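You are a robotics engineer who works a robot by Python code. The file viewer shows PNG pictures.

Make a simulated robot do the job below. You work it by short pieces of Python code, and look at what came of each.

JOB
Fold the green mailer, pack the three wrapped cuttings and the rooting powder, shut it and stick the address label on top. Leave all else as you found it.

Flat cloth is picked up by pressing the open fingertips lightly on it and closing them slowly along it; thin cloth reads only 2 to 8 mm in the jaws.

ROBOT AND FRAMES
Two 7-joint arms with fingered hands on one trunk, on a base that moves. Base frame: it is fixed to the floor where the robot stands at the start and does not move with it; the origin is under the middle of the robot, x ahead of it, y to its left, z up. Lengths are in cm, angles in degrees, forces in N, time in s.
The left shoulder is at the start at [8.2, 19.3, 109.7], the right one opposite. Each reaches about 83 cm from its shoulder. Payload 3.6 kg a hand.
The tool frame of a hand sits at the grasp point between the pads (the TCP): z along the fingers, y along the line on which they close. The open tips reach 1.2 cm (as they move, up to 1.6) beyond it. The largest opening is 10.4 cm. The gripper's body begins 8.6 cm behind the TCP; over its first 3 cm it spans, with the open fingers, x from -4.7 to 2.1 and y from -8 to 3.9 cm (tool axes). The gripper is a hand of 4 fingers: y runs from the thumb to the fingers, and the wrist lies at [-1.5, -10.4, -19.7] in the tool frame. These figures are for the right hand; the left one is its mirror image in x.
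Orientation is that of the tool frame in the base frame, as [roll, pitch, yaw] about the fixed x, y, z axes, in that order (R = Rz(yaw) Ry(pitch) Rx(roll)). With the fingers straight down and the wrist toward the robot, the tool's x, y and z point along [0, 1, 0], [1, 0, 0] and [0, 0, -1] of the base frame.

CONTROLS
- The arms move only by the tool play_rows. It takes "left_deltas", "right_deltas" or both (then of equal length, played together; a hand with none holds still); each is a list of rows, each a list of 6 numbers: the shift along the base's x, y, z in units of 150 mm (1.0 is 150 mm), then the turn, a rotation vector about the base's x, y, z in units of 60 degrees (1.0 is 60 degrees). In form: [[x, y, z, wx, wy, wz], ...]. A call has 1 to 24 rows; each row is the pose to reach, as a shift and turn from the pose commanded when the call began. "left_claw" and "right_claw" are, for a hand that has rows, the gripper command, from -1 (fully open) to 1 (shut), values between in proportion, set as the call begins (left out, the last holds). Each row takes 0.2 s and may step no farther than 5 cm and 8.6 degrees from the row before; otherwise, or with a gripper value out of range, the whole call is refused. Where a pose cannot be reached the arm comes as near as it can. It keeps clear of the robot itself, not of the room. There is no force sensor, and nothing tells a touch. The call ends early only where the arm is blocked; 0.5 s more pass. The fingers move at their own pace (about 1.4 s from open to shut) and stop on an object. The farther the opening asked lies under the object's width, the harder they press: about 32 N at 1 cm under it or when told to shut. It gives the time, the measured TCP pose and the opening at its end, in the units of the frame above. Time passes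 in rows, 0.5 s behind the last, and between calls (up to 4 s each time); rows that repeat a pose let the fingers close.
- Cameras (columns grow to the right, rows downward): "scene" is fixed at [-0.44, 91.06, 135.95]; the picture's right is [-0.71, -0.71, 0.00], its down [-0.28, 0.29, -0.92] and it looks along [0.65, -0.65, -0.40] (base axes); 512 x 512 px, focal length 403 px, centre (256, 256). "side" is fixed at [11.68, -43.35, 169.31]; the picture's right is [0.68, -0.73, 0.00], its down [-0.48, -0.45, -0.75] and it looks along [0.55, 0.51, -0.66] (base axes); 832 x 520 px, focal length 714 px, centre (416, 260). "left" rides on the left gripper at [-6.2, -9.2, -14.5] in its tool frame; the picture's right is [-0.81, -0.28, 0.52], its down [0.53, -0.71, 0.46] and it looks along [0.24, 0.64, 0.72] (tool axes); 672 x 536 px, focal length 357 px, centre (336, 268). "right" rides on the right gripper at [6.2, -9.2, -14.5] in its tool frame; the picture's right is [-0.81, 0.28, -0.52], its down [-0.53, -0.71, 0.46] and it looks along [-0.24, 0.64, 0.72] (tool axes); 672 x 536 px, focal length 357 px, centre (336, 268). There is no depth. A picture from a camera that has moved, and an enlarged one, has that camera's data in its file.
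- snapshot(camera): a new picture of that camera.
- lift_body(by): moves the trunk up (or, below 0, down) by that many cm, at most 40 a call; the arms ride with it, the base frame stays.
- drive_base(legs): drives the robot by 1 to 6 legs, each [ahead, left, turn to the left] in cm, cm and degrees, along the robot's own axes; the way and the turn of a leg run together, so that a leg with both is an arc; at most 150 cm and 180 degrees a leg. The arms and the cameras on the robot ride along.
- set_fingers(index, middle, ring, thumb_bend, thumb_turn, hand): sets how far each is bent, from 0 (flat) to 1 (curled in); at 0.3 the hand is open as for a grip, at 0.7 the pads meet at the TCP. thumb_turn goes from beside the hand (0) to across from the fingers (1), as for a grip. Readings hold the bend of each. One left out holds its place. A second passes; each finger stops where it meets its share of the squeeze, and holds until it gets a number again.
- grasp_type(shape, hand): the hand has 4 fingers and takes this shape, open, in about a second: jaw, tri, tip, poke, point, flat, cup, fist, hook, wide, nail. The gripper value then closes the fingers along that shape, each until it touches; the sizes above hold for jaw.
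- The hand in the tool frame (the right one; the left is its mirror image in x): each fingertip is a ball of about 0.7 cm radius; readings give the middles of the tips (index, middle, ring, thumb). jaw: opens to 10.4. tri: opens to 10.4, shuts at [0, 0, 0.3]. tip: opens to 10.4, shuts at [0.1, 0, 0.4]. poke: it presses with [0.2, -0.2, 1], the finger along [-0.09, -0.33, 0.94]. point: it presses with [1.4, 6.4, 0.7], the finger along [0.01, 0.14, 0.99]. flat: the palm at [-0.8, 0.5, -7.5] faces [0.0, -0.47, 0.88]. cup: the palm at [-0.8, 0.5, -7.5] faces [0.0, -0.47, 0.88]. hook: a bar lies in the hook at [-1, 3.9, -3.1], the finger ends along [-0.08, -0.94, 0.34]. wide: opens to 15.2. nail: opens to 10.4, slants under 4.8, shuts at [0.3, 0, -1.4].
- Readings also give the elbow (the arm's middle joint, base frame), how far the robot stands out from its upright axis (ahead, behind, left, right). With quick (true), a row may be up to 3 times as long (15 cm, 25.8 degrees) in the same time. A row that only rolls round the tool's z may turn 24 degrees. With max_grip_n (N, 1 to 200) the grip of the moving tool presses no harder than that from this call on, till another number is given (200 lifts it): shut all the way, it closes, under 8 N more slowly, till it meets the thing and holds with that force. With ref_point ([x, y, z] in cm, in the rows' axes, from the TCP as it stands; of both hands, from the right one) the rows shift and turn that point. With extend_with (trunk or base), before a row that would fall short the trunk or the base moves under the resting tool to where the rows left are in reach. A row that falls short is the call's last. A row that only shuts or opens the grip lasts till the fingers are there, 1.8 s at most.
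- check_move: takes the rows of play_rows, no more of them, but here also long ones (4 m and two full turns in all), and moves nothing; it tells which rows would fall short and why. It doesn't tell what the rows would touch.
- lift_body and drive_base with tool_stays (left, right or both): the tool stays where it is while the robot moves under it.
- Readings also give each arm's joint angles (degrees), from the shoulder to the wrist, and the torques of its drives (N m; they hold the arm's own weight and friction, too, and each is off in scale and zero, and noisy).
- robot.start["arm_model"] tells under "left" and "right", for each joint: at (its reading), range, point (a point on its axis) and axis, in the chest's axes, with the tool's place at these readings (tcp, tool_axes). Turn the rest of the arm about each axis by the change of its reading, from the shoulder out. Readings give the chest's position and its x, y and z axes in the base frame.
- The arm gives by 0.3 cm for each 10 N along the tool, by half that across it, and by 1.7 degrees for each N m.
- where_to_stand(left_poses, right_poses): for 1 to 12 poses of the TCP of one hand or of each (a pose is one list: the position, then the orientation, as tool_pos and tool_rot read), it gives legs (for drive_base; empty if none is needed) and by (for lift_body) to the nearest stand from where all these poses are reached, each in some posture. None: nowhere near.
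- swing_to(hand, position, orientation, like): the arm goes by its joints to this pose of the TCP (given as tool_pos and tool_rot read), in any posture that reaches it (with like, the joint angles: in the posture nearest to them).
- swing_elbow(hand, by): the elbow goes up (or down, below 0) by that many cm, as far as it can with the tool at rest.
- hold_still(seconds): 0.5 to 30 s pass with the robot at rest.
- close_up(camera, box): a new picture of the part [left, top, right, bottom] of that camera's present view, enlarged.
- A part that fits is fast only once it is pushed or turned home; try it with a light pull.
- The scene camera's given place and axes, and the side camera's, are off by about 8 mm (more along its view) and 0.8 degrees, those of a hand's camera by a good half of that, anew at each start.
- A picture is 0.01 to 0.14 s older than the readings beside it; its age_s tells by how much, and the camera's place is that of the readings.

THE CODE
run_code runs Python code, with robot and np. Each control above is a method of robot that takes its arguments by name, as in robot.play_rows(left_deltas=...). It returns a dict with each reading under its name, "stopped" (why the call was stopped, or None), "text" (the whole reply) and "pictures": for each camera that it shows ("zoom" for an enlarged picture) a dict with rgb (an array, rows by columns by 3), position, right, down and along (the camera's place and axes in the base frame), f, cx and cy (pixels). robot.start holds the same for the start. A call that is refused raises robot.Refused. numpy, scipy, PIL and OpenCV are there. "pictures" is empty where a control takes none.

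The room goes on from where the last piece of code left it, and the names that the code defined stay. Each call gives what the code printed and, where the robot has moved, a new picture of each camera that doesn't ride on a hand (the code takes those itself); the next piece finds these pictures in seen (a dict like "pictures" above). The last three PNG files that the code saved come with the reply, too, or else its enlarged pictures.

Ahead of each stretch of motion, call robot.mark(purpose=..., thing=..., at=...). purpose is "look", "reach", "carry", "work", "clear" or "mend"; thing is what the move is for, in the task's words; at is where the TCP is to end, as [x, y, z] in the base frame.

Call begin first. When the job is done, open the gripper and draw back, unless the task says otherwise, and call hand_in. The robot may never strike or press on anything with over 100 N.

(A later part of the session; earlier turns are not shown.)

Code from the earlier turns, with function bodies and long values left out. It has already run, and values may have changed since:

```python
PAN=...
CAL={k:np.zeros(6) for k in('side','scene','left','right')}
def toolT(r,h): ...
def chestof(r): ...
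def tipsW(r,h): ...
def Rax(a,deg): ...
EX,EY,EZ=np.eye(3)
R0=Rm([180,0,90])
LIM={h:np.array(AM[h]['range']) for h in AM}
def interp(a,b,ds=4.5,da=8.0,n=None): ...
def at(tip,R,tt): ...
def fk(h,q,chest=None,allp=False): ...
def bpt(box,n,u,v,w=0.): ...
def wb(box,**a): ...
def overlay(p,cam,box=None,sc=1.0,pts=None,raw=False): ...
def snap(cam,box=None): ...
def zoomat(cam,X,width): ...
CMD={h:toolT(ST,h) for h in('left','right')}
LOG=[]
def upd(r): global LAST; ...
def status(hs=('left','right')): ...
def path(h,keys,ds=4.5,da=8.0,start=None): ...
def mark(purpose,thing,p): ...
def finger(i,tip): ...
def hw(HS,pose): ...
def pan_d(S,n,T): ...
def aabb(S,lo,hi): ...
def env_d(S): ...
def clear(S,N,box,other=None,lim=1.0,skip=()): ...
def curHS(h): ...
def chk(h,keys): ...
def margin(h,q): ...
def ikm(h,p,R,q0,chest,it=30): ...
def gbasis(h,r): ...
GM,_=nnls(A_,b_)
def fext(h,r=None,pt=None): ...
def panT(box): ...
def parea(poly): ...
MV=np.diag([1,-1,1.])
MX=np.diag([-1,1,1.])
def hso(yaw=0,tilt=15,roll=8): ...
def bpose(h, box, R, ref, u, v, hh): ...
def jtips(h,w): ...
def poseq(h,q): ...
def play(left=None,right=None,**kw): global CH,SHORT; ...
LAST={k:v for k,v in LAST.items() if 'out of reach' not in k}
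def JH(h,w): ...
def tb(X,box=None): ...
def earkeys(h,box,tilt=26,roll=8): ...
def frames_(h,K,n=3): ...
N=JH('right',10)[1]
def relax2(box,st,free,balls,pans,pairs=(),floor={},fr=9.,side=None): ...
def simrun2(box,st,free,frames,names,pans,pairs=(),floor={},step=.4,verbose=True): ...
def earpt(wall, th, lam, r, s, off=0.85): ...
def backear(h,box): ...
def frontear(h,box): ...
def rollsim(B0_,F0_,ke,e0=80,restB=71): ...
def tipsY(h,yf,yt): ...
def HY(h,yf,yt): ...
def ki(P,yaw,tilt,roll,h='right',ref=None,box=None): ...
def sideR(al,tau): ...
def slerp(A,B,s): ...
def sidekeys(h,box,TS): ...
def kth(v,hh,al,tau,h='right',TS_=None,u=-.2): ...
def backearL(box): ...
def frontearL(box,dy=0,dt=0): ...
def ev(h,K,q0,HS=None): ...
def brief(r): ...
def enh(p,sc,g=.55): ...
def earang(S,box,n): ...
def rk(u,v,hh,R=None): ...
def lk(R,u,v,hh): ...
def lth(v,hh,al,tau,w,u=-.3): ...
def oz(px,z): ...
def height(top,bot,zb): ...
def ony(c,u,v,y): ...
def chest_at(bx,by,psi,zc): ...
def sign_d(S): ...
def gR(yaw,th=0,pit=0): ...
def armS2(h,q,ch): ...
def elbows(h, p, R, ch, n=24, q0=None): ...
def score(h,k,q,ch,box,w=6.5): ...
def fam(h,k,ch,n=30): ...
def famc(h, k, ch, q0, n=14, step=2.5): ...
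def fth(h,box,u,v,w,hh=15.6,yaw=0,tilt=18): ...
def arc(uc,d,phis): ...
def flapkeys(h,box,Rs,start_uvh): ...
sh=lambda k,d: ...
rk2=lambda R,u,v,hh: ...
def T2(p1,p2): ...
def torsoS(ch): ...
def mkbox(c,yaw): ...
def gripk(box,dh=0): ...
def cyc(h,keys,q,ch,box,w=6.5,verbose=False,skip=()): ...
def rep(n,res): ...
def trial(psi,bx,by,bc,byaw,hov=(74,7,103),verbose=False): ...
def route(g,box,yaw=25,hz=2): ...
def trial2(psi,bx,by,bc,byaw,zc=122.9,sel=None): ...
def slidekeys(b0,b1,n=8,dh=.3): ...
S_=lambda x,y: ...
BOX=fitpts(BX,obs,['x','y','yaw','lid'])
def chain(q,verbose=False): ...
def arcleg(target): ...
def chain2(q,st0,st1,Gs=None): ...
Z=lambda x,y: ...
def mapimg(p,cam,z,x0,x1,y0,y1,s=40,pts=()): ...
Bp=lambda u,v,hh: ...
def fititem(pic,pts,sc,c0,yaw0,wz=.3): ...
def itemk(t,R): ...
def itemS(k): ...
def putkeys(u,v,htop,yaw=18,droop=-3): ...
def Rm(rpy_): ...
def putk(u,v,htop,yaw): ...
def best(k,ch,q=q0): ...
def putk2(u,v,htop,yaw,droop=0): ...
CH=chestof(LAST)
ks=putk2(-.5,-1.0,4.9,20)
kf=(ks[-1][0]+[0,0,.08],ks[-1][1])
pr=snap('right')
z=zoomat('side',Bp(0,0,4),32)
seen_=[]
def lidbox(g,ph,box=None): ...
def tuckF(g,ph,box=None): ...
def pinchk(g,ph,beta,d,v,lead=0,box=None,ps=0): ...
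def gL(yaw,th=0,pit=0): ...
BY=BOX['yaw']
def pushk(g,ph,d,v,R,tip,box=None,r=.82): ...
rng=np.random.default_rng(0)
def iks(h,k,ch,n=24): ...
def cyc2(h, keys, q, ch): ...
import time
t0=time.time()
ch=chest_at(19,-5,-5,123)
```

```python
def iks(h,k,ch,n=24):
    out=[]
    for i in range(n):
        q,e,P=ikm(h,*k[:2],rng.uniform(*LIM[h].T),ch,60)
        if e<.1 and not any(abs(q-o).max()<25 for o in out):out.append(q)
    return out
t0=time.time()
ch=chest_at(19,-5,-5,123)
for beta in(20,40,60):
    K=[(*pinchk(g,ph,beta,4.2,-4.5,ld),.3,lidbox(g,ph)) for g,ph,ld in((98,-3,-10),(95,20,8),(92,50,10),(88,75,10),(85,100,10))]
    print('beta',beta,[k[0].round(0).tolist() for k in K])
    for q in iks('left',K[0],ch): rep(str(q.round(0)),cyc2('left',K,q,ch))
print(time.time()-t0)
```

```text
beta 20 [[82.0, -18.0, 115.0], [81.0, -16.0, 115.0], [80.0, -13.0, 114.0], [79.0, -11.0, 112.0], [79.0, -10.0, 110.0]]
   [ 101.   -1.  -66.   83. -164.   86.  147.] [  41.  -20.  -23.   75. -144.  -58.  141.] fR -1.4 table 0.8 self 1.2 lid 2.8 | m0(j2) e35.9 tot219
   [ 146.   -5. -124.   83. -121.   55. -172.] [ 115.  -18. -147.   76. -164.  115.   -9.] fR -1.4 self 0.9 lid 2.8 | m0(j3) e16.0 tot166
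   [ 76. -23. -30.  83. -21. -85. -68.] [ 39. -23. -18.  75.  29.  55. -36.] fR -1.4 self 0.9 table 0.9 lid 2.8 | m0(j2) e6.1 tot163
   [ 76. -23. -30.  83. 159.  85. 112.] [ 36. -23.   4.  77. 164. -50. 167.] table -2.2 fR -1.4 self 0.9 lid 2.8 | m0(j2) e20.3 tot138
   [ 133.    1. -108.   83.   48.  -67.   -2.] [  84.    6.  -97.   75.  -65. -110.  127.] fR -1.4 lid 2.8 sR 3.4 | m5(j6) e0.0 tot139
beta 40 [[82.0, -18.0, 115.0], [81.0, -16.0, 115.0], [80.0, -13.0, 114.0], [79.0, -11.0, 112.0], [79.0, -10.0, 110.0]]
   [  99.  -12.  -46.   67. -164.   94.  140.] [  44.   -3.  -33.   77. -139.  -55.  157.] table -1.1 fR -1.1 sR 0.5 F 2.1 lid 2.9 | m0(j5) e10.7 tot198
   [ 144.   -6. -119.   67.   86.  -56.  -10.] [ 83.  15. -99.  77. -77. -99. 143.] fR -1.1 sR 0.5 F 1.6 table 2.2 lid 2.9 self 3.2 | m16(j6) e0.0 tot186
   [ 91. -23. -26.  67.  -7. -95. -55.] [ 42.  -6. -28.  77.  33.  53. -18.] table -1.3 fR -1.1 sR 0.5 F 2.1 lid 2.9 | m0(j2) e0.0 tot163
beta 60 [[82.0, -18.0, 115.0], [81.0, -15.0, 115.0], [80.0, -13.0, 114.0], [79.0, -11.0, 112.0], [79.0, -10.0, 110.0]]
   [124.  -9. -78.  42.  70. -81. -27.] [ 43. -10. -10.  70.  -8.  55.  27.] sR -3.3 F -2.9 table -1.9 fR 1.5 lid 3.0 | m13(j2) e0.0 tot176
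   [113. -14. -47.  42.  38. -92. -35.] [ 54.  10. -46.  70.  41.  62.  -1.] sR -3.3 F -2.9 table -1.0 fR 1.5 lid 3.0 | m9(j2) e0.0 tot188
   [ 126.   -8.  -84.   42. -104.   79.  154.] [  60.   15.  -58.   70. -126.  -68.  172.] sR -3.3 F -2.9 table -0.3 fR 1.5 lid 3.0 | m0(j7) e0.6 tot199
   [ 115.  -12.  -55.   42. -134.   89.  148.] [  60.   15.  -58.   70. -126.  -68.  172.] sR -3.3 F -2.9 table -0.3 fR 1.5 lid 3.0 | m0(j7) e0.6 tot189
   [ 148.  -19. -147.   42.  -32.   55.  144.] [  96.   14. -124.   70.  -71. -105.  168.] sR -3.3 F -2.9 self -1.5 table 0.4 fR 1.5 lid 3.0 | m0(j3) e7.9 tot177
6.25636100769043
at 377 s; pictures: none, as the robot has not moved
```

```python
for i,L_ in enumerate(LOG[:26]):
    if 'right_joint angles' not in L_: continue
    s='%d t%.1f '%(i,L_['t'])
    for h in('left','right'):
        tp=tipsW(L_,h);low=tp[tp[:,2].argmin()];F,res=fext(h,L_,low)
        s+='| %s tip%s F%s tau567 %s '%(h[0],low.round(1),F.round(1),(np.array(L_[h+'_joint torques'])-gbasis(h,L_)@GM)[3:].round(2))
    print(s)
```

```text
0 t0.9 | l tip[ 45.3  32.6 106.4] F[ 0.9 -0.3 -0.8] tau567 [ 0.71 -0.2  -0.14 -0.04] | r tip[ 50.2 -38.2 108.3] F[ 0.4 -0.1  0.5] tau567 [ 0.53  0.02  0.12 -0.08] 
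1 t2.9 | l tip[ 45.5  32.5 118.2] F[ 2.4  0.1 -1.9] tau567 [ 0.71 -0.06 -0.19 -0.09] | r tip[ 50.6 -38.1 120.5] F[ 1.2 -0.4  0.3] tau567 [ 0.37  0.15  0.26 -0.14] 
2 t4.7 | l tip[ 55.3  29.7 118.4] F[ 1.2 -0.1 -0.8] tau567 [ 1.03 -0.22 -0.16 -0.04] | r tip[ 60.7 -40.8 120.7] F[ 0.  -0.3  0.9] tau567 [ 0.43  0.05  0.15 -0.1 ] 
3 t7.6 | l tip[69.7  5.2 94.9] F[ 1.6 -1.1 -1.8] tau567 [-0.17  0.2  -0.18  0.05] | r tip[ 60.8 -40.8 120.7] F[ 0.4 -0.2  0.8] tau567 [ 0.4   0.11  0.15 -0.11] 
4 t8.9 | l tip[69.2 -6.6 89. ] F[0.2 0.6 3.7] tau567 [-1.11 -0.05 -0.52  0.07] | r tip[ 60.8 -40.8 120.7] F[ 0.1 -0.2  0.9] tau567 [ 0.51  0.06  0.13 -0.11] 
5 t11.6 | l tip[53.2 -6.6 89. ] F[1.1 1.8 7.5] tau567 [-1.42  0.4  -1.   -0.05] | r tip[ 60.8 -40.8 120.7] F[ 0.1 -0.2  0.8] tau567 [ 0.36  0.03  0.22 -0.11] 
6 t18.7 | l tip[52.9 -6.2 88.8] F[-3.4 -0.   9. ] tau567 [-3.64 -0.59 -1.05 -0.05] | r tip[ 78.  -29.5  95.1] F[-2.1  1.   4.4] tau567 [-1.11 -0.23  0.13 -0.17] 
7 t21.2 | l tip[77.8 18.3 88.8] F[ 1.  -0.3 -0.7] tau567 [-0.39  0.14 -0.11  0.04] | r tip[ 77.7 -29.6  88.7] F[-2.4  0.8  5.6] tau567 [-1.22 -0.23  0.18 -0.15] 
8 t25.3 | l tip[60.2 17.8 88.8] F[ 2.2 -1.   2.8] tau567 [-0.76  0.13 -0.74  0.26] | r tip[ 60.3 -29.7  89. ] F[-0.6  0.4  5.4] tau567 [-0.98  0.22  0.54 -0.14] 
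9 t37.5 | l tip[53.  -6.8 89.1] F[-2.1 -1.7  8.9] tau567 [-3.36 -0.65 -1.51 -0.17] | r tip[ 40.9 -14.5  85.1] F[2.7 2.8 2.4] tau567 [-1.93 -0.14 -0.27 -0.04] 
10 t40.1 | l tip[53.5 -6.3 89. ] F[ 2.9  1.6 12.3] tau567 [-2.3   0.74 -1.83 -0.1 ] | r tip[44.5 -6.7 93.6] F[-1.1  1.3  2.4] tau567 [-2.34 -0.06 -0.4  -0.2 ] 
11 t41.5 | l tip[53.3 -6.2 89.1] F[ 1.9  3.7 17.7] tau567 [-3.44  0.59 -2.18 -0.22] | r tip[42.9 -6.6 91.1] F[-0.5 -0.3  3.1] tau567 [-2.22 -0.1  -0.21 -0.09] 
12 t44.6 | l tip[53.4 -6.2 89. ] F[ 1.6  5.2 16.9] tau567 [-3.1   0.74 -1.79 -0.19] | r tip[41.6 -6.7 88. ] F[1.1 1.1 2.6] tau567 [-2.17 -0.15 -0.21 -0.04] 
13 t46.5 | l tip[ 59.5 -11.   89. ] F[-0.2  2.4 10.6] tau567 [-2.31 -0.39 -0.95 -0.13] | r tip[41.6 -6.7 88. ] F[1.5 1.1 2.7] tau567 [-2.55 -0.09 -0.12 -0.08] 
14 t48.6 | l tip[58.6  0.7 89. ] F[ 3.4 -0.2 17.1] tau567 [-2.88  0.04 -1.51 -0.04] | r tip[49.4 -5.6 93.4] F[-0.4  4.4  3.3] tau567 [-3.27 -0.26 -0.34 -0.23] 
15 t52.4 | l tip[ 59.8 -11.2  89. ] F[ 2.   3.1 15.6] tau567 [-3.14 -0.19 -1.91 -0.07] | r tip[ 43.8 -10.8  91.8] F[1.7 2.  2.5] tau567 [-2.59 -0.03 -0.01 -0.11] 
16 t59.0 | l tip[ 59.6 -11.2  89.1] F[ 3.   3.1 15.1] tau567 [-2.82  0.08 -1.93 -0.05] | r tip[51.1 -4.5 92.3] F[-7.8 -1.1 17.4] tau567 [-8.25  0.5  -1.02 -0.34] 
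17 t64.0 | l tip[ 59.5 -11.2  89.1] F[-1.2  3.2 16.3] tau567 [-3.69 -0.94 -1.54 -0.18] | r tip[ 44.3 -11.3  91.9] F[-1.8 -0.4  2.9] tau567 [-1.75  0.04  0.56 -0.04] 
18 t71.1 | l tip[ 59.5 -11.1  89.1] F[-1.2  4.2 17.3] tau567 [-3.92 -0.89 -1.54 -0.08] | r tip[ 44.3 -11.3  91.8] F[3.  6.9 0.7] tau567 [-2.16  0.12  0.5  -0.12] 
19 t83.4 | l tip[44.2  0.3 89.3] F[ 0.  -1.3 -1.1] tau567 [-0.73  0.2  -0.26 -0.1 ] | r tip[ 45.7 -16.8 102.7] F[0.2 1.4 1.8] tau567 [-1.09 -0.03  0.5  -0.07] 
20 t85.9 | l tip[44.2  0.2 89.4] F[-0.3 -0.9  0.2] tau567 [-0.92  0.12 -0.12 -0.12] | r tip[ 61.3 -28.5 102.3] F[3.8 2.3 0.1] tau567 [-0.5  -0.    0.32 -0.07] 
21 t88.1 | l tip[44.1  0.2 88.6] F[ 0.4 -1.2  3.6] tau567 [-1.67  0.01 -0.46 -0.11] | r tip[ 70.1 -25.7  90. ] F[0.9 1.3 2. ] tau567 [-1.58 -0.31 -0.   -0.08] 
22 t94.1 | l tip[ 50.9 -14.5  88.9] F[-1.6  5.6 13.5] tau567 [-4.18  1.   -1.    0.02] | r tip[ 72.9 -18.8  88.8] F[1.3 1.  0.1] tau567 [-1.14  0.21  0.18 -0.02] 
23 t97.0 | l tip[ 50.7 -14.5  88.8] F[-0.3  5.6 18.3] tau567 [-5.51  1.61 -1.81  0.09] | r tip[ 59.5 -12.   97.2] F[1.2 1.  3.1] tau567 [-1.82 -0.42  0.41 -0.05] 
24 t103.1 | l tip[ 50.5 -14.5  88.8] F[-4.3  6.6 19.1] tau567 [-6.94  0.98 -1.81  0.25] | r tip[ 56.4 -13.1  94.4] F[ 3.5 -0.5  8.6] tau567 [-1.98 -1.32  1.24 -0.03] 
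25 t108.6 | l tip[ 50.5 -14.4  88.8] F[-2.7  5.3 17.3] tau567 [-6.25  1.23 -1.52  0.27] | r tip[ 56.5 -13.3  93.8] F[ 6.9 -2.9 15. ] tau567 [-1.87 -2.24  2.15  0.12]
at 377 s; pictures: none, as the robot has not moved
```

```python
for w in(0,2,4,6,8,10):
    tp=jtips('right',w);o=[]
    for i in(0,1,3):
        J=finger(i,tp[i]);d=J[3]-J[2];o.append((np.degrees(np.arctan2(-d[1],d[2])).round(0),J[1:,1:].round(1).tolist()))
    print(w,o[0],o[2])
def fR_(p,beta=90,box=None):
    # left hand pointing along +u, pitched p below level, palm down; beta<90 turns it about its closing line toward +v
    box=box or BOX;return Rax(EZ,box['yaw'])@gR(0,0,90-p)@Rax(EY,(90-beta))
print((Rax(EZ,-BY)@fR_(20,70)).round(2))
IDX=np.array([.25,.72,.42])
def pin(g,ph,d,v,p,beta=90,box=None):
    o,R=tuckF(g,ph,box);return at(o+R@np.array([d,v,0]),fR_(p,beta,box),[0,0,.35])
def leftkeys(v,beta):
    K=[(*pin(g,ph,5.3,v,p,beta),.3,lidbox(g,ph)) for g,ph,p in((98,-3,48),(97,25,40),(96,50,30),(95,75,20),(94,100,12))]
    K+=[(*pushk(g,100,d,v,fR_(p,beta),IDX),.3,lidbox(g,100)) for g,d,p in((70,4.6,15),(45,4.2,18),(30,4,20),(19,3.8,22))]
    return K
for st in((19,-5,-5,123),(19,0,-15,123),(19,-5,-5,130)):
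  ch=chest_at(*st)
  for beta in(90,75):
    K=leftkeys(-1,beta);print(st,beta)
    for q in iks('left',K[0],ch,14):
        res=cyc2('left',K,q,ch)
        if res[3]<1: rep(str(q.round(0)),res)
```

```text
0 (np.float64(19.0), [[2.1, -3.8], [1.3, -1.3], [0.7, 0.4]]) (np.float64(-14.0), [[-2.1, -5.2], [-1.2, -1.8], [-0.7, 0.3]])
2 (np.float64(9.0), [[2.4, -3.7], [2.0, -1.2], [1.7, 0.7]]) (np.float64(-8.0), [[-2.5, -5.0], [-2.0, -1.7], [-1.7, 0.5]])
4 (np.float64(3.0), [[2.9, -3.7], [2.8, -1.0], [2.7, 0.8]]) (np.float64(-3.0), [[-3.0, -5.0], [-2.8, -1.5], [-2.7, 0.7]])
6 (np.float64(-4.0), [[3.4, -3.7], [3.6, -1.0], [3.7, 0.8]]) (np.float64(3.0), [[-3.5, -5.0], [-3.6, -1.5], [-3.8, 0.7]])
8 (np.float64(-11.0), [[3.9, -3.7], [4.4, -1.2], [4.7, 0.7]]) (np.float64(9.0), [[-3.9, -5.0], [-4.4, -1.6], [-4.8, 0.6]])
10 (np.float64(-14.0), [[4.5, -3.9], [5.2, -1.5], [5.7, 0.3]]) (np.float64(15.0), [[-4.4, -5.1], [-5.2, -1.8], [-5.8, 0.3]])
[[-0.32  0.34  0.88]
 [ 0.94 -0.    0.34]
 [ 0.12  0.94 -0.32]]
(19, -5, -5, 123) 90
   [ 84.  -2.  -8.  65.  65. -68. -44.] [ 49.   5.  17.  66. 102. -80. -89.] F -0.7 table -0.6 lid 1.9 disp 3.1 | m17(j2) e0.0 tot62
   [109.  25. -79.  65. -45.  29. 127.] [ 53.  33. -31.  66. -25.  57.  71.] disp -2.3 label -1.0 F -0.7 table 1.2 lid 1.9 | m44(j2) e0.0 tot73
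   [ 97.  20. -54.  65. -74.  41. 139.] [ 49.  25. -15.  66. -44.  62.  80.] F -0.7 disp -0.6 table 0.4 label 1.1 lid 1.9 | m33(j7) e0.0 tot74
   [ 127.   23. -114.   65. -164.  -25.  -91.] [  73.   45.  -77.   66. -159.  -56. -135.] disp -1.9 label -0.8 F -0.7 lid 1.9 table 2.0 | m0(j5) e0.0 tot71
   [119.  25. -97.  65. 164. -25. -70.] [  55.   36.  -38.   66.  163.  -55. -113.] disp -2.8 label -1.2 F -0.7 table 1.6 lid 1.9 | m0(j5) e0.0 tot79
   [ 139.   14. -141.   65.   61.   34.   64.] [ 100.   40. -129.   67.   62.   70.   27.] F -0.7 disp 0.9 lid 1.9 table 2.0 | m6(j3) e0.0 tot67
(19, -5, -5, 123) 75
   [ 126.   27. -107.   81.  132.   -1.  -40.] [  38.   21.   -8.   82.  130.  -47. -105.] table -1.0 F -0.7 disp 1.2 lid 2.0 label 3.1 | m32(j5) e0.0 tot116
   [  77.  -23.   14.   81. -148.   76.  124.] [ 45. -11.  34.  82. -96.  81.  87.] table -1.1 F -0.7 lid 2.0 | m0(j2) e0.0 tot64
   [113.  29. -87.  81.  85. -13.  -7.] [ 79.  51. -93.  82.  53.  48.  10.] disp -0.8 F -0.7 label 0.2 table 1.8 lid 2.0 | m52(j2) e0.0 tot71
   [ 126.   27. -108.   81.   11.    1.   82.] [ 46.  38. -35.  82.  -9.  37.  50.] disp -2.5 label -1.5 F -0.7 table 1.0 lid 2.0 | m39(j3) e0.0 tot93
(19, 0, -15, 123) 90
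   [104.  33. -70.  74. 112. -27. -33.] [  39.   31.  -11.   78.  142.  -52. -103.] disp -3.2 label -3.1 F -0.7 table 0.2 lid 1.9 | m21(j5) e0.0 tot85
   [ 81.  10. -15.  74.  67. -61. -34.] [ 39.  12.  15.  78. 110. -69. -88.] table -1.4 F -0.7 disp 1.4 lid 1.9 | m26(j2) e0.0 tot72
   [  80.   -7.    9.   74. -132.   76.  136.] [ 46.  -2.  35.  78. -90.  85.  95.] table -1.1 F -0.7 lid 1.9 | m11(j2) e0.0 tot60
   [ 87. -23.  35.  74.  27. -87. -59.] [  56.  -12.   55.   78.   72. -100.  -88.] F -0.7 table 0.2 lid 1.9 | m0(j2) e0.1 tot60
(19, 0, -15, 123) 75
   [-51. 145.  68.  87.   4.  -8.  90.] [-66. 138.  26.  91. -83. -79. 171.] F -0.7 table 1.8 lid 2.0 disp 2.9 | m0(j1) e0.5 tot147
   [ 102.   35.  -70.   87. -121.   24. -171.] [  43.   51.  -43.   91. -153.  -32. -161.] disp -4.2 label -3.0 F -0.7 table 1.8 lid 2.0 | m1(j7) e0.0 tot73
   [ 132.   33. -117.   87.  164.    8.  -66.] [  29.   19.    2.   91.  124.  -43. -102.] table -1.7 F -0.7 disp -0.3 label 0.6 lid 2.0 | m0(j5) e0.0 tot136
   [  81.   20.  -33.   87. -126.   46.  165.] [ 29.  18.   3.  91. -57.  43.  79.] table -1.7 F -0.7 disp -0.2 label 0.8 lid 2.0 | m7(j7) e0.0 tot110
   [ 76. -23.  20.  87.  25. -77. -56.] [ 41. -13.  40.  91.  83. -79. -92.] table -1.5 F -0.7 lid 2.0 | m0(j2) e0.0 tot69
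   [ 149.   20. -147.   87.  121.   23.   -1.] [ 111.   46. -147.   91.   93.   74.  -10.] F -0.7 table 1.8 lid 2.0 disp 2.1 | m0(j3) e0.0 tot73
   [ 143.   27. -135.   87.  -54.  -16.  164.] [ 108.   49. -142.   91.  -90.  -71.  170.] F -0.7 disp 1.6 table 1.8 lid 2.0 | m2(j7) e0.0 tot69
(19, -5, -5, 130) 90
   [125. -22. 147.  57. 130.  74.  63.] [ 84.   1. 141.  38. 154. 108.  43.] F -0.7 lid 1.9 table 2.0 | m0(j3) e0.0 tot70
   [104.  22. -95.  58. -11.  27.  97.] [ 60.  28. -57.  38.  -1.  70.  52.] F -0.7 disp 0.3 lid 1.9 table 2.0 label 2.1 | m36(j4) e0.0 tot79
   [ 111.   20. -110.   57. -164.  -27.  -99.] [  67.   30.  -81.   38. -159.  -71. -135.] F -0.7 disp 0.5 lid 1.9 table 2.0 label 2.6 | m0(j5) e0.0 tot77
   [ 88.  18. -58.  58. 117. -37. -57.] [  52.   20.  -21.   38.  143.  -74. -116.] F -0.7 disp 1.0 lid 1.9 table 2.0 label 3.0 | m20(j5) e0.0 tot82
(19, -5, -5, 130) 75
   [ 93.  25. -76.  75.  90. -14. -27.] [  37.   16.   -8.   61.  134.  -58. -119.] F -0.7 table 1.6 lid 2.0 disp 2.6 | m29(j2) e0.0 tot109
   [ 124.   18. -132.   75.   96.   20.    9.] [  87.   33. -134.   61.   81.   74.    7.] F -0.7 table 1.8 lid 2.0 disp 2.9 | m13(j3) e0.0 tot68
   [ 113.   25. -110.   75. -106.   -7. -166.] [  68.   39.  -93.   61. -131.  -58. -165.] F -0.7 disp 0.9 table 1.8 lid 2.0 label 2.4 | m0(j7) e0.0 tot79
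   [105.  26. -97.  75. 139.  -3. -61.] [  38.   19.  -14.   61.  142.  -55. -122.] F -0.7 table 1.8 disp 1.8 lid 2.0 | m22(j5) e0.0 tot105
   [ 67. -23.  17.  75.  35. -70. -67.] [  44.   -8.   40.   61.   84.  -84. -110.] F -0.7 table 1.8 lid 2.0 | m0(j2) e0.0 tot68
at 377 s; pictures: none, as the robot has not moved
```

```python
def leftkeys(v,beta):
    K=[(*pin(98,-3,5.6,v,68,beta),5,lidbox(98,-3))]
    K+=[(*pin(g,ph,5.5,v,p,beta),.3,lidbox(g,ph)) for g,ph,p in((78,0,58),(86,35,45),(94,65,32),(101,100,17))]
    K+=[(*pushk(g,100,d,v,fR_(p,beta),IDX),.3,lidbox(g,100)) for g,d,p in((70,4.6,28),(45,4.2,38),(30,4,43),(20,3.8,45))]
    return K
def backk(v=0,w=9,th=40,hh=6.0,gap=0,box=None):
    box=box or BOX;R=Rax(EZ,box['yaw'])@gR(90-2.5,th,0);tp=jtips('right',w);tp[:,2]-=.3
    X=bpt(box,'B',7.874+hh,v,-.82-gap);T=tp@R.T;nB=-panT(box)['B'][0][:,2]
    P=X-(T[0]+T[3])/2;return (P,R)
qL0=np.array([84.,-2,-8,65,65,-68,-44]);qR0=np.array([40.,30,-20,80,0,-60,0])
t0=time.time()
for st in((20,-5,-5,123),(20,-12,0,123),(20,-12,-12,123),(20,-20,5,123),(20,-20,-10,123),(20,-12,-5,130)):
  ch=chest_at(*st);print(st)
  for beta in(90,78):
    K=leftkeys(-2,beta);best=[]
    q,e,_=ikm('left',*K[0][:2],qL0,ch,100)
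    for q in famc('left',K[0][:2],ch,q,n=10)[::3]:
        res=cyc2('left',K,q,ch);w_=res[1];best.append((min(w_['disp'],w_['label'],w_['table'],w_['self'],res[2].min()/4,5)-res[3]*3,q,res))
    best.sort(key=lambda a:-a[0])
    for s,q,res in best[:2]: rep('b%d %s'%(beta,q.round(0)),res)
print(time.time()-t0)
```

```text
(20, -5, -5, 123)
   b90 [125.  18. -94.  60. 128. -41. -33.] [ 64.  50. -52.  87. 142. -35. -85.] F -0.0 lid 1.2 disp 2.8 label 3.2 | m14(j5) e0.0 tot112
   b90 [ 96.   2. -25.  60.  63. -76. -29.] [ 46.  19.  -0.  87.  91. -69. -64.] F -0.0 lid 1.2 disp 2.0 table 2.7 label 3.3 | m22(j2) e0.0 tot95
   b78 [ 88. -11.  -8.  73.  35. -84. -36.] [ 42.   1.  16.  98.  70. -76. -69.] F -0.1 lid 1.2 table 1.3 | m7(j2) e0.0 tot85
   b78 [ 92.   3. -29.  73.  53. -73. -25.] [ 40.  24.  -6.  98.  88. -52. -64.] F -0.1 disp 1.2 lid 1.2 table 2.2 label 2.2 | m25(j2) e0.0 tot104
(20, -12, 0, 123)
   b90 [ 97.   3. -24.  58.  68. -79. -35.] [ 52.  19.   2.  78.  94. -77. -70.] F -0.0 lid 1.2 | m23(j2) e0.0 tot83
   b90 [113.  18. -71.  58. 111. -55. -35.] [ 62.  44. -40.  78. 134. -51. -82.] F -0.0 lid 1.2 disp 2.9 | m22(j5) e0.0 tot97
   b78 [ 92.   5. -28.  73.  59. -75. -30.] [ 44.  22.  -0.  90.  92. -63. -71.] F -0.1 lid 1.2 table 3.0 | m24(j2) e0.0 tot88
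   b78 [127.  24. -96.  73. 115. -34. -28.] [ 57.  50. -42.  90. 135. -33. -88.] F -0.1 lid 1.2 disp 3.0 | m23(j5) e0.0 tot111
(20, -12, -12, 123)
   b90 [109.  38. -65.  75. 103. -56. -25.] [ 41.  58. -23.  87. 142. -47. -86.] F -0.0 lid 1.2 disp 3.2 | m18(j5) e0.0 tot101
   b90 [ 89.  18. -17.  75.  67. -84. -27.] [ 39.  26.  17.  87.  96. -78. -67.] F -0.0 lid 1.2 table 2.2 | m31(j6) e0.0 tot79
   b78 [125.  43. -92.  87. 100. -37. -15.] [ 32.  61. -19.  98. 142. -30. -93.] F -0.1 lid 1.2 disp 3.4 | m18(j5) e0.0 tot125
   b78 [109.  41. -67.  87.  86. -50. -14.] [ 29.  56. -11.  98. 131. -34. -86.] F -0.1 lid 1.2 disp 2.7 | m30(j5) e0.0 tot116
(20, -20, 5, 123)
   b90 [105.  13. -46.  53.  95. -71. -42.] [ 63.  33. -21.  62. 118. -73. -82.] F -0.0 lid 1.2 | m36(j2) e0.0 tot79
   b90 [ 99.   4. -23.  53.  73. -83. -43.] [ 60.  21.   2.  62.  96. -86. -78.] F -0.0 lid 1.2 | m26(j2) e0.0 tot73
   b78 [101.  18. -48.  70.  84. -64. -34.] [ 53.  35. -17.  77. 115. -59. -83.] F -0.1 lid 1.2 | m38(j2) e0.0 tot85
   b78 [112.  25. -71.  70. 103. -50. -35.] [ 59.  45. -35.  77. 133. -50. -91.] F -0.1 lid 1.2 | m23(j5) e0.0 tot91
(20, -20, -10, 123)
   b90 [ 95.  36. -37.  74.  91. -74. -31.] [ 39.  47.   0.  76. 124. -70. -80.] F -0.0 lid 1.2 | m35(j5) e0.0 tot80
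   b90 [ 88.  23. -14.  74.  73. -88. -33.] [ 44.  30.  21.  76. 100. -87. -73.] F -0.0 lid 1.2 | m27(j6) e0.0 tot71
   b78 [ 92.  39. -37.  87.  81. -67. -26.] [ 28.  46.   7.  88. 120. -56. -83.] F -0.1 lid 1.2 | m40(j5) e0.0 tot89
   b78 [105.  48. -62.  87.  95. -53. -25.] [ 30.  62. -12.  88. 147. -44. -98.] F -0.1 lid 1.2 | m12(j5) e0.0 tot102
(20, -12, -5, 130)
   b90 [ 82.   9. -22.  63.  67. -76. -39.] [ 43.  21.   5.  67.  97. -76. -83.] F -0.0 lid 1.2 | m27(j2) e0.0 tot86
   b90 [ 89.  19. -46.  63.  87. -63. -36.] [ 44.  33. -16.  67. 118. -63. -88.] F -0.0 lid 1.2 | m37(j5) e0.0 tot95
   b78 [ 76.  11. -25.  76.  57. -71. -34.] [ 34.  22.   3.  80.  98. -62. -86.] F -0.1 lid 1.2 | m26(j2) e0.0 tot91
   b78 [ 99.  30. -73.  76.  89. -41. -24.] [ 38.  42. -25.  80. 129. -42. -97.] F -0.1 lid 1.2 | m27(j5) e0.0 tot115
7.113462448120117
at 377 s; pictures: none, as the robot has not moved
```

```python
def legpts(a,b,n=8):
    a=np.array(a,float);b=np.array(b,float);th=np.radians(b[2]-a[2]);D=b[:2]-a[:2]
    v=Rax(EZ,-np.degrees(th)/2)[:2,:2]@D/np.sinc(th/2/np.pi);out=[]
    for s in np.arange(1,n+1)/n:
        out.append([*(a[:2]+s*np.sinc(s*th/2/np.pi)*(Rax(EZ,np.degrees(th*s)/2)[:2,:2]@v)),a[2]+np.degrees(th)*s])
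    return out
S0=LAST['robot x, y, heading'];S1=(17.5,6,25);S2=(19.5,-14,-3)
route=legpts(S0,S1)+legpts(S1,S2);print(np.round(route,1)[:,0])
q0=np.array(LAST['right_joint angles'],float);Pc,Rc=CMD['right'];PILE=lambda S:aabb(np.c_[tb(S),S[:,3]],(-4,-7,0),(4,8,5))
def staysim(k,q,verbose=False):
    mm=np.full(7,999.);we=0;worst={};tot=0
    for s in route:
        ch=chest_at(*s,123);q1,e,P=ikm('right',*k,q,ch,40);tot+=abs(q1-q).max();q=q1;mm=np.minimum(mm,margin('right',q));we=max(we,e)
        A=armS2('right',q,ch);S=np.vstack([hw(JH('right',7),k),A]);D=env_d(S);T=panT(BOX)
        for n in('lid','fR','F','B','sR','oR','tuck'):D[n]=pan_d(S,n,T)[0]
        To=torsoS(ch);A2=np.vstack([A[:6],S[60:64]]);D['self']=(np.linalg.norm(A2[:,None,:3]-To[None,:,:3],axis=-1)-A2[:,3:4]-To[None,:,3])
        for n in D:worst[n]=min(worst.get(n,99),D[n].min())
        if verbose:print('     ',np.round(s),q.round(0),P[3].round(0))
    return q,worst,mm,we,tot
for P,o in(((67,-12,99),(-30,5,20)),((68,-20,98),(-25,10,20)),((70,-27,97),(-20,15,15)),((72,-28,96),(-10,25,10)),((68,-24,97),(-30,15,30))):
    k=(np.array(P,float),gR(*o))
    keys=[(Pc+[0,0,2],Rc),(Bp(-2.5,-3,11),Rc),(Bp(-5.5,-13,12),slerp(Rc,k[1],.5)),k]
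    q=rep(str(P)+str(o),cyc('right',keys,q0,CH,BOX,w=6.5))
    q=rep('     stay',staysim(k,q))
```

```text
[21.5 21.4 21.1 20.7 20.1 19.4 18.5 17.5 18.3 18.9 19.4 19.7 19.9 19.9 19.8 19.5]
   (67, -12, 99)(-30, 5, 20) [-10.  -4. 107. 134.  43. -74.   8.] fR 1.6 sR 1.7 lid 1.7 B 1.7 F 1.9 self 3.0 | m1(j4) e0.0 tot58
        stay [ 36. -23. -42. 111. -59. -95.  44.] self -0.1 fR 1.7 sR 3.1 oR 3.2 | m0(j2) e14.6 tot150
   (68, -20, 98)(-25, 10, 20) [-14.   4. 115. 110.  61. -71. -10.] fR 0.8 lid 1.7 sR 1.7 B 1.7 F 1.9 | m2(j4) e0.0 tot70
        stay [ 26. -23. -25. 125. -45. -79.  26.] self -0.0 | m0(j4) e2.9 tot144
   (70, -27, 97)(-20, 15, 15) [-20.  20. 121.  80.  69. -77. -26.] fR 0.2 lid 1.6 B 1.7 sR 1.8 F 2.0 | m5(j4) e0.0 tot96
        stay [ 34.  -2. -14. 128. -12. -87.  29.]  | m7(j4) e0.0 tot144
   (72, -28, 96)(-10, 25, 10) [-29.  36. 127.  45.  76. -87. -43.] fR -0.6 lid 0.6 B 1.0 sR 1.0 F 2.2 | m11(j6) e0.0 tot134
        stay [ 38.   5.  -3. 121.  16. -83.  24.]  | m19(j4) e0.0 tot150
   (68, -24, 97)(-30, 15, 30) [-14.   2. 114. 101.  72. -55. -20.] fR 0.9 sR 1.5 lid 1.7 B 1.7 F 1.7 self 3.3 | m0(j4) e0.0 tot87
        stay [ 15. -23. -19. 129. -45. -57.  27.] self -4.3 | m0(j2) e0.9 tot141
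at 377 s; pictures: none, as the robot has not moved
```

```python
kst=(np.array([72.5,-29,96.5]),gR(-8,25,10))
keysOut=[(Pc+[0,0,2],Rc),(Bp(-2.5,-3,11),Rc),(Bp(-5.5,-12,12),slerp(Rc,kst[1],.2)),(np.array([65.5,-13,99.5]),slerp(Rc,kst[1],.4)),(np.array([66.5,-23,98]),slerp(Rc,kst[1],.7)),kst]
q=rep('out',cyc('right',keysOut,q0,CH,BOX,w=6.5,verbose=True));print(chk('right',keysOut))
q=rep('stay',staysim(kst,q,True))
ch2=chest_at(*S2,123)
kb=backk(-2,9,40,6.0,.15);keysB=[(backk(-5,9,40,6.5,4)[0],slerp(kst[1],kb[1],.8)),backk(-2,9,40,6.1,1.2),kb]
qb=rep('back',cyc('right',keysB,q,ch2,BOX,w=9,verbose=True))
qL=np.array(LAST['left_joint angles'],float)
for s in route[::2]+route[-1:]:
    ch=chest_at(*s,123);k=fk('left',qL,ch);S=np.vstack([hw(curHS('left'),k),armS2('left',qL,ch)]);print(np.round(s),k[0].round(0),clear(S,N,BOX,lim=8))
print(k[1].round(2))
```

```text
[81. -7. 95.] [ -6.  26.  82. 115.  19. -94.  31.] elb [46. -1. 98.] e 0.0 sign 31.1
    [79. -5. 99.] [  -6.   28.   84.  123.   21. -104.   34.] elb [47. -1. 99.] e 0.0 sign 28.9
    [ 69.  -5. 100.] [  -8.   12.  101.  137.   38. -105.   23.] elb [39.  0. 97.] e 0.0 sign 34.1
    [ 66. -13. 100.] [-12.   8. 116. 122.  56. -96.   5.] elb [35. -0. 98.] e 0.0 sign 36.3
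    [ 66. -23.  98.] [-20.  18. 123.  86.  69. -91. -20.] elb [ 38.  -5. 102.] e 0.0 sign 36.3
    [ 72. -29.  96.] [-35.  41. 129.  32.  78. -87. -50.] elb [ 47. -10. 112.] e 0.0 sign 36.3
   out [-35.  41. 129.  32.  78. -87. -50.] fR 1.2 lid 1.7 B 1.7 sR 2.1 F 2.2 | m7(j4) e0.0 tot141
every row is in reach
      [21. 23. 51.] [-22.  36. 121.  55.  75. -89. -38.] [ 44. -12. 107.]
      [21. 20. 47.] [-14.  34. 114.  69.  73. -90. -30.] [ 43. -13. 103.]
      [21. 18. 43.] [ -8.  32. 106.  80.  71. -90. -24.] [ 42. -15. 101.]
      [21. 15. 40.] [ -3.  31.  99.  88.  69. -89. -19.] [ 40. -17. 100.]
      [20. 13. 36.] [  2.  30.  90.  95.  67. -88. -14.] [ 39. -19.  98.]
      [19. 11. 32.] [  6.  29.  82. 101.  64. -87.  -9.] [ 38. -21.  97.]
      [19.  8. 29.] [ 10.  29.  72. 105.  61. -85.  -4.] [ 37. -24.  97.]
      [18.  6. 25.] [ 14.  29.  63. 108.  57. -83.   1.] [ 36. -26.  96.]
      [18.  4. 22.] [ 17.  27.  55. 113.  54. -83.   5.] [ 36. -28.  96.]
      [19.  1. 18.] [ 19.  26.  47. 117.  51. -83.   9.] [ 35. -30.  95.]
      [19. -1. 14.] [ 22.  24.  39. 120.  46. -83.  13.] [ 35. -32.  94.]
      [20. -4. 11.] [ 26.  22.  30. 122.  42. -83.  16.] [ 35. -34.  94.]
      [20. -6.  8.] [ 29.  20.  21. 123.  36. -83.  19.] [ 35. -35.  94.]
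      [20. -9.  4.] [ 33.  17.  12. 123.  31. -83.  21.] [ 36. -37.  93.]
      [ 20. -11.   0.] [ 36.  13.   4. 121.  26. -83.  23.] [ 36. -38.  93.]
      [ 20. -14.  -3.] [ 40.   9.  -3. 119.  21. -83.  24.] [ 36. -39.  93.]
   stay [ 40.   9.  -3. 119.  21. -83.  24.]  | m21(j4) e0.0 tot158
    [ 83. -20.  94.] [ 66.   3.  -7.  69.  45. -75.   3.] elb [ 47. -36. 101.] e 0.0 sign 54.2
    [ 84. -16.  94.] [ 75.  -0.  -7.  51.  50. -73.  -5.] elb [ 50. -34. 105.] e 0.0 sign 50.1
    [ 84. -15.  94.] [ 73.  -1.  -8.  53.  49. -73.  -3.] elb [ 50. -34. 105.] e 0.0 sign 49.1
   back [ 73.  -1.  -8.  53.  49. -73.  -3.] B -0.0 lid 0.7 fR 1.7 tuck 1.9 | m22(j2) e0.0 tot70
[21. 23. 51.] [ 28.  65. 103.] 
[21. 18. 43.] [ 33.  59. 103.] 
[20. 13. 36.] [ 37.  52. 103.] 
[19.  8. 29.] [ 41.  44. 103.] 
[18.  4. 22.] [ 45.  37. 103.] label:7.25(midT)
[19. -1. 14.] [ 50.  28. 103.] disp:6.95(idxT) label:6.88(idxT)
[20. -6.  8.] [ 53.  19. 103.] 
[ 20. -11.   0.] [ 56.  10. 103.] 
[ 20. -14.  -3.] [ 57.   5. 103.] 
[[ 0.94 -0.04  0.33]
 [ 0.08 -0.93 -0.37]
 [ 0.32  0.38 -0.87]]
at 377 s; pictures: scene, side
```

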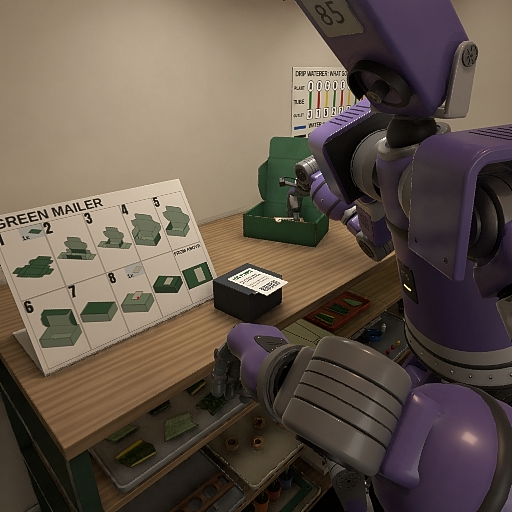

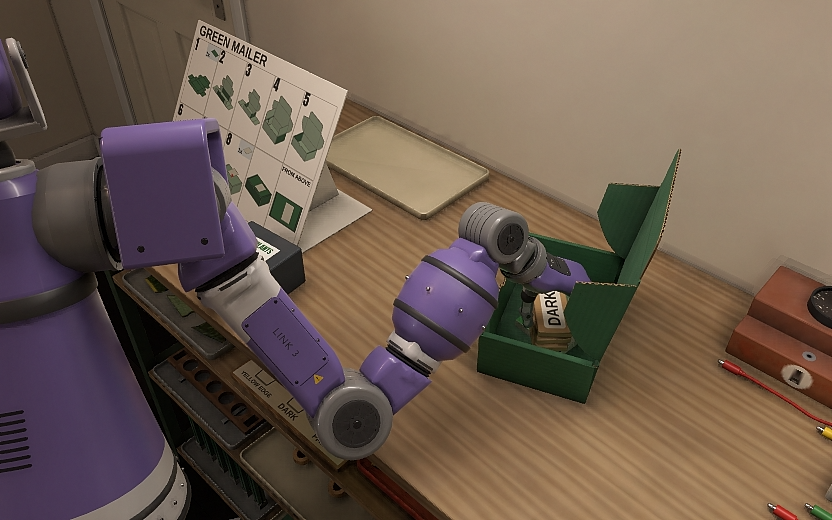

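```python
kst=(np.array([71,-28,96.5]),gR(-10,23,10))
keysOut=[(Pc+[0,0,2],Rc),(Bp(-2.7,-3,11),Rc),(Bp(-6,-11.5,11.8),slerp(Rc,kst[1],.15)),(np.array([64.5,-12,99.3]),slerp(Rc,kst[1],.35)),(np.array([65,-22,98]),slerp(Rc,kst[1],.7)),kst]
for k in path('right',keysOut,ds=3): print(k[0].round(0),clear(hw(curHS('right'),k),N,BOX,lim=2.5))
q=rep('out',cyc('right',keysOut,q0,CH,BOX,w=6.5));print(chk('right',keysOut))
q=rep('stay',staysim(kst,q))
```

```text
[81. -7. 95.] B:1.41(ring2) lid:1.34(ring2)
[79. -6. 97.] 
[78. -5. 99.] 
[76. -5. 99.] F:2.40(thT)
[74. -5. 99.] F:2.41(thT)
[ 72.  -5. 100.] fR:1.81(ring1)
[ 69.  -5. 100.] fR:1.99(ring1)
[ 68.  -7. 100.] fR:1.02(mid1)
[ 66. -10.  99.] fR:1.97(idx1)
[ 64. -12.  99.] 
[ 65. -14.  99.] 
[ 65. -17.  99.] 
[ 65. -20.  98.] 
[ 65. -22.  98.] 
[ 67. -24.  98.] 
[ 69. -26.  97.] 
[ 71. -28.  96.] 
   out [-28.  33. 125.  51.  77. -87. -41.] fR 1.7 lid 1.7 B 1.7 F 2.0 sR 2.1 | m5(j4) e0.0 tot125
every row is in reach
   stay [ 38.   8.  -6. 123.  15. -85.  27.]  | m16(j4) e0.0 tot150
at 377 s; pictures: scene, side
```

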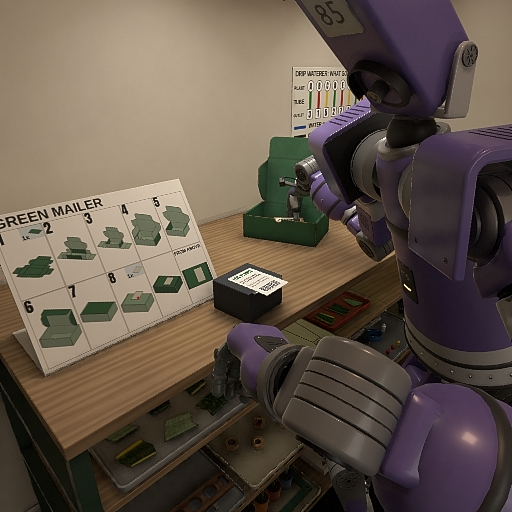

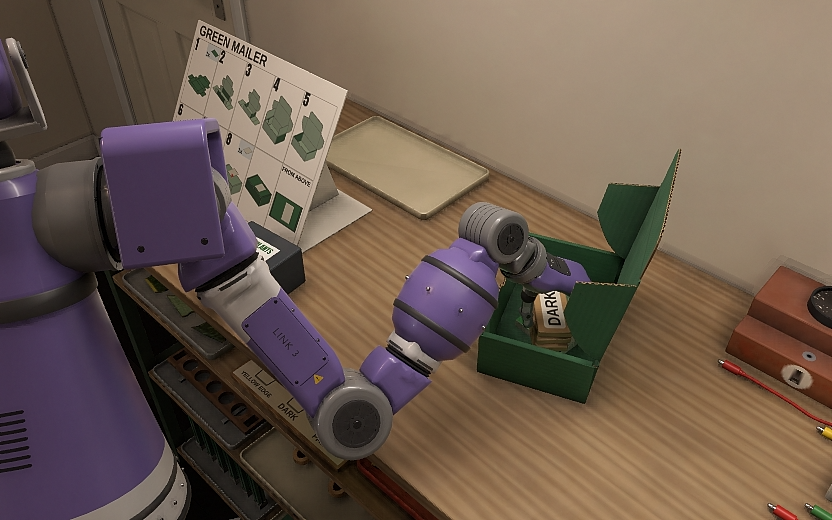

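```python
keysOut=[(Pc+[0,0,2],Rc),(Bp(-2.7,-3,11),Rc),(Bp(-6.6,-11.8,11.6),slerp(Rc,kst[1],.12)),(np.array([63.5,-11.5,99]),slerp(Rc,kst[1],.3)),(np.array([64.5,-22,98]),slerp(Rc,kst[1],.7)),kst]
m=min(min(pan_d(hw(curHS('right'),k),n,panT(BOX))[0].min() for n in('fR','F','sR')) for k in path('right',keysOut,ds=1.5));print(m)
res=cyc('right',keysOut,q0,CH,BOX,w=6.5);rep('out',res);c=chk('right',keysOut);print(c)
assert m>1.4 and 'every row' in c
mark('clear','mailer (packed)',kst[0])
r=play(right=path('right',keysOut,ds=3.8));status(('right',))
print(rep('stay',staysim(kst,np.array(LAST['right_joint angles'],float))))
```

```text
1.7940277728864988
   out [-29.  33. 125.  51.  77. -87. -41.] lid 1.7 B 1.7 F 1.9 sR 2.0 fR 2.4 | m4(j4) e0.0 tot129
every row is in reach
right pos [ 71.14 -27.97  96.38] dev [ 0.14  0.03 -0.12] rot dev [ 0.05 -0.24  0.19] w 6.54 
   q [-30.1  31.9 122.1  50.2  80.7 -84.8 -40.9] tau [-10.61   8.41   4.93   4.62   0.76   0.31  -0.11] elb [43.3, -9.13, 108.32] 
   tips [[75.08, -27.9, 96.96], [74.89, -29.52, 96.26], [74.83, -31.19, 95.96], [67.3, -27.14, 95.37]]
t 380.3 chest [23.7, 28.63, 122.81]
   stay [ 38.  13.  -9. 123.  17. -83.  32.]  | m16(j4) e0.0 tot152
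[ 38.38  12.59  -9.22 123.38  17.29 -83.46  32.45]
at 380 s; pictures: scene, side
```

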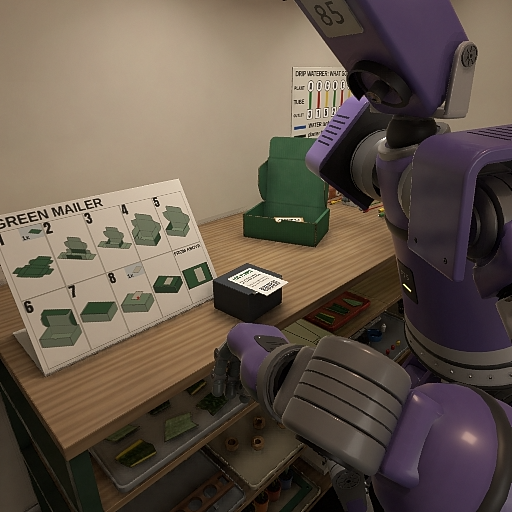

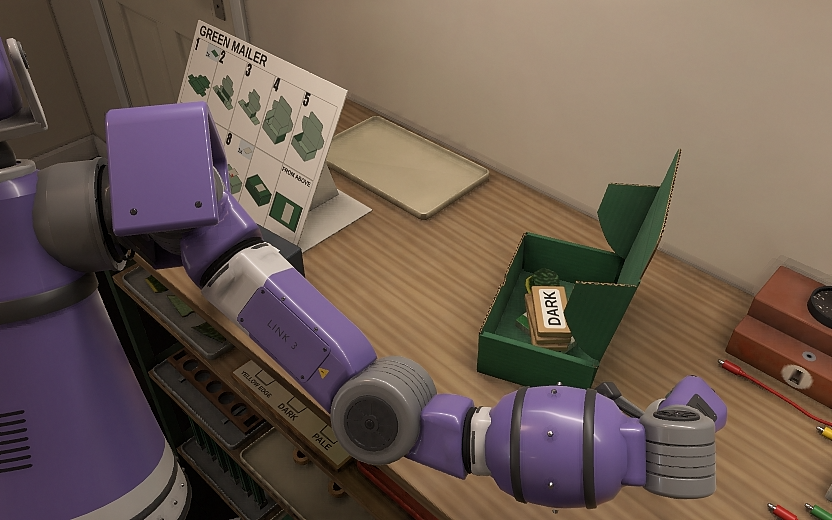

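```python
def labk(yaw,p,P=(50.2,34,95.55)): return (np.array(P,float),gR(yaw,0,90-p))
for st in((19.5,-14,-3,123),(19.5,-10,0,123),(19.5,-12,5,123)):
    ch=chest_at(*st);print(st)
    for yaw in(4,30,50):
        k=labk(yaw,14);k0=(k[0]-k[1][:,2]*4,k[1]);out=[]
        for q in iks('left',k,ch,16):
            res=cyc2('left',[(*k0,3,BOX),(*k,.3,BOX)],q,ch);w_=res[1]
            if res[3]<.5 and abs(q[4])<150 and q[5]<30: out.append((min(w_['table'],w_['self'],res[2].min()/4),q,res))
        out.sort(key=lambda a:-a[0])
        for s,q,res in out[:2]: rep('yaw%d'%yaw,res)
```

```text
(19.5, -14, -3, 123)
   yaw30 [  74.   -1.  138.  114.   77. -111. -100.] label -0.4 disp 0.4 table 3.4 | m0(j6) e0.0 tot14
   yaw50 [ -22.   16.   17.  118. -105.  -57.  124.] label -0.4 disp 0.4 table 1.7 | m20(j4) e0.0 tot11
   yaw50 [ -23.   61.  -15.  118.  -77. -106.  123.] label -0.4 disp 0.4 table 1.7 | m6(j6) e0.0 tot11
(19.5, -10, 0, 123)
   yaw4 [  9.  -9.  69. 107. 124. -66. -98.] self -0.3 label -0.3 disp 0.6 | m12(j2) e0.0 tot8
   yaw30 [-32.  60.  -8. 118. -93. -89. 135.] label -0.4 disp 0.4 | m21(j4) e0.0 tot14
   yaw30 [ -30.   26.   14.  118. -115.  -54.  144.] label -0.4 disp 0.4 | m21(j4) e0.0 tot14
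   yaw50 [ -15.   -1.   19.  121. -122.  -44.  127.] label -0.4 disp 0.4 self 1.7 table 1.7 | m18(j4) e0.0 tot12
   yaw50 [  -5.   63.  -35.  121.  -79. -112.  115.] label -0.4 disp 0.4 table 1.7 | m0(j6) e0.0 tot15
(19.5, -12, 5, 123)
   yaw4 [   8.   -4.   61.  104.  126.  -62. -100.] label -0.3 disp 0.6 self 2.5 | m18(j2) e0.0 tot9
   yaw4 [-23.  85. -28. 104. -97. -95. 164.] label -0.3 disp 0.6 | m8(j7) e0.0 tot23
   yaw50 [   9.   67.  -47.  119.  -75. -111.  118.] label -0.4 disp 0.4 table 1.7 | m0(j6) e0.0 tot11
at 380 s; pictures: none, as the robot has not moved
```

```python
def arcleg2(a,b):
    th=np.radians(b[2]-a[2]);D=Rax(EZ,-a[2])[:2,:2]@(np.array(b[:2],float)-a[:2])
    v=Rax(EZ,-np.degrees(th)/2)[:2,:2]@D/(np.sinc(th/2/np.pi));return [float(v[0]),float(v[1]),float(np.degrees(th))]
S0=np.array(LAST['robot x, y, heading'],float);legs=[arcleg2(S0,S1),arcleg2(np.array(S1,float),S2)];print(legs)
mark('reach','mailer lid',backk(-2)[0])
r=upd(robot.drive_base(legs=legs,tool_stays='right'));CH=chestof(LAST);brief(r);print(LAST['robot x, y, heading'])
for h in('left','right'):CMD[h]=toolT(LAST,h)
status()
z=zoomat('side',Bp(0,0,12),55);overlay(z,'side',BOX,sc=1.3).save('a.png')
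z=zoomat('scene',Bp(0,0,14),42);overlay(z,'scene',BOX,sc=1.7).save('b.png')
```

```text
[[-15.562009229204063, -12.578565119361226, -29.200000000000003], [-1.8714929443452777, -20.214715330805156, -28.0]]
t: 389.2
left_tool_pos: [57.21, 5.66, 102.99]
left_grip_width: 0.0
left_bend: [0.73, 0.71, 0.71, 0.77, 1.0]
left_fingertips: [[-0.49, -0.3, 0.2], [1.07, 0.22, 0.42], [2.84, 0.27, -0.05], [0.05, 0.78, -0.37]]
right_tool_pos: [71.03, -27.6, 96.39]
right_grip_width: 6.54
right_bend: [0.45, 0.46, 0.45, 0.44, 0.99]
right_fingertips: [[0.63, 3.91, 0.4], [-1.14, 3.87, 0.41], [-2.79, 4.04, 0.07], [0.03, -4.04, 0.34]]
[19.37, -13.94, -2.7]
left pos [ 57.21   5.66 102.99] dev [0. 0. 0.] rot dev [0. 0. 0.] w 0.0 
   q [ 17.9  49.3  21.  126.9 107.  -78.8 -64.4] tau [ 6.32  8.82  7.    2.98  0.97  0.46 -0.04] elb [28.26, 29.23, 102.79] 
   tips [[56.82, 5.82, 102.55], [58.35, 5.4, 103.05], [59.86, 5.69, 104.04], [57.11, 5.08, 103.62]]
right pos [ 71.03 -27.6   96.39] dev [0. 0. 0.] rot dev [0. 0. 0.] w 6.54 
   q [ 38.3  12.1  -8.9 123.4  16.7 -83.6  32.4] tau [ 8.56  1.53  2.4   4.27 -0.03  0.7  -0.09] elb [34.95, -39.83, 93.38] 
   tips [[74.97, -27.56, 96.94], [74.76, -29.17, 96.24], [74.69, -30.84, 95.94], [67.19, -26.75, 95.4]]
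t 389.2 chest [23.37, -14.03, 122.88]
at 389 s; pictures: scene, side, a.png, b.png
```

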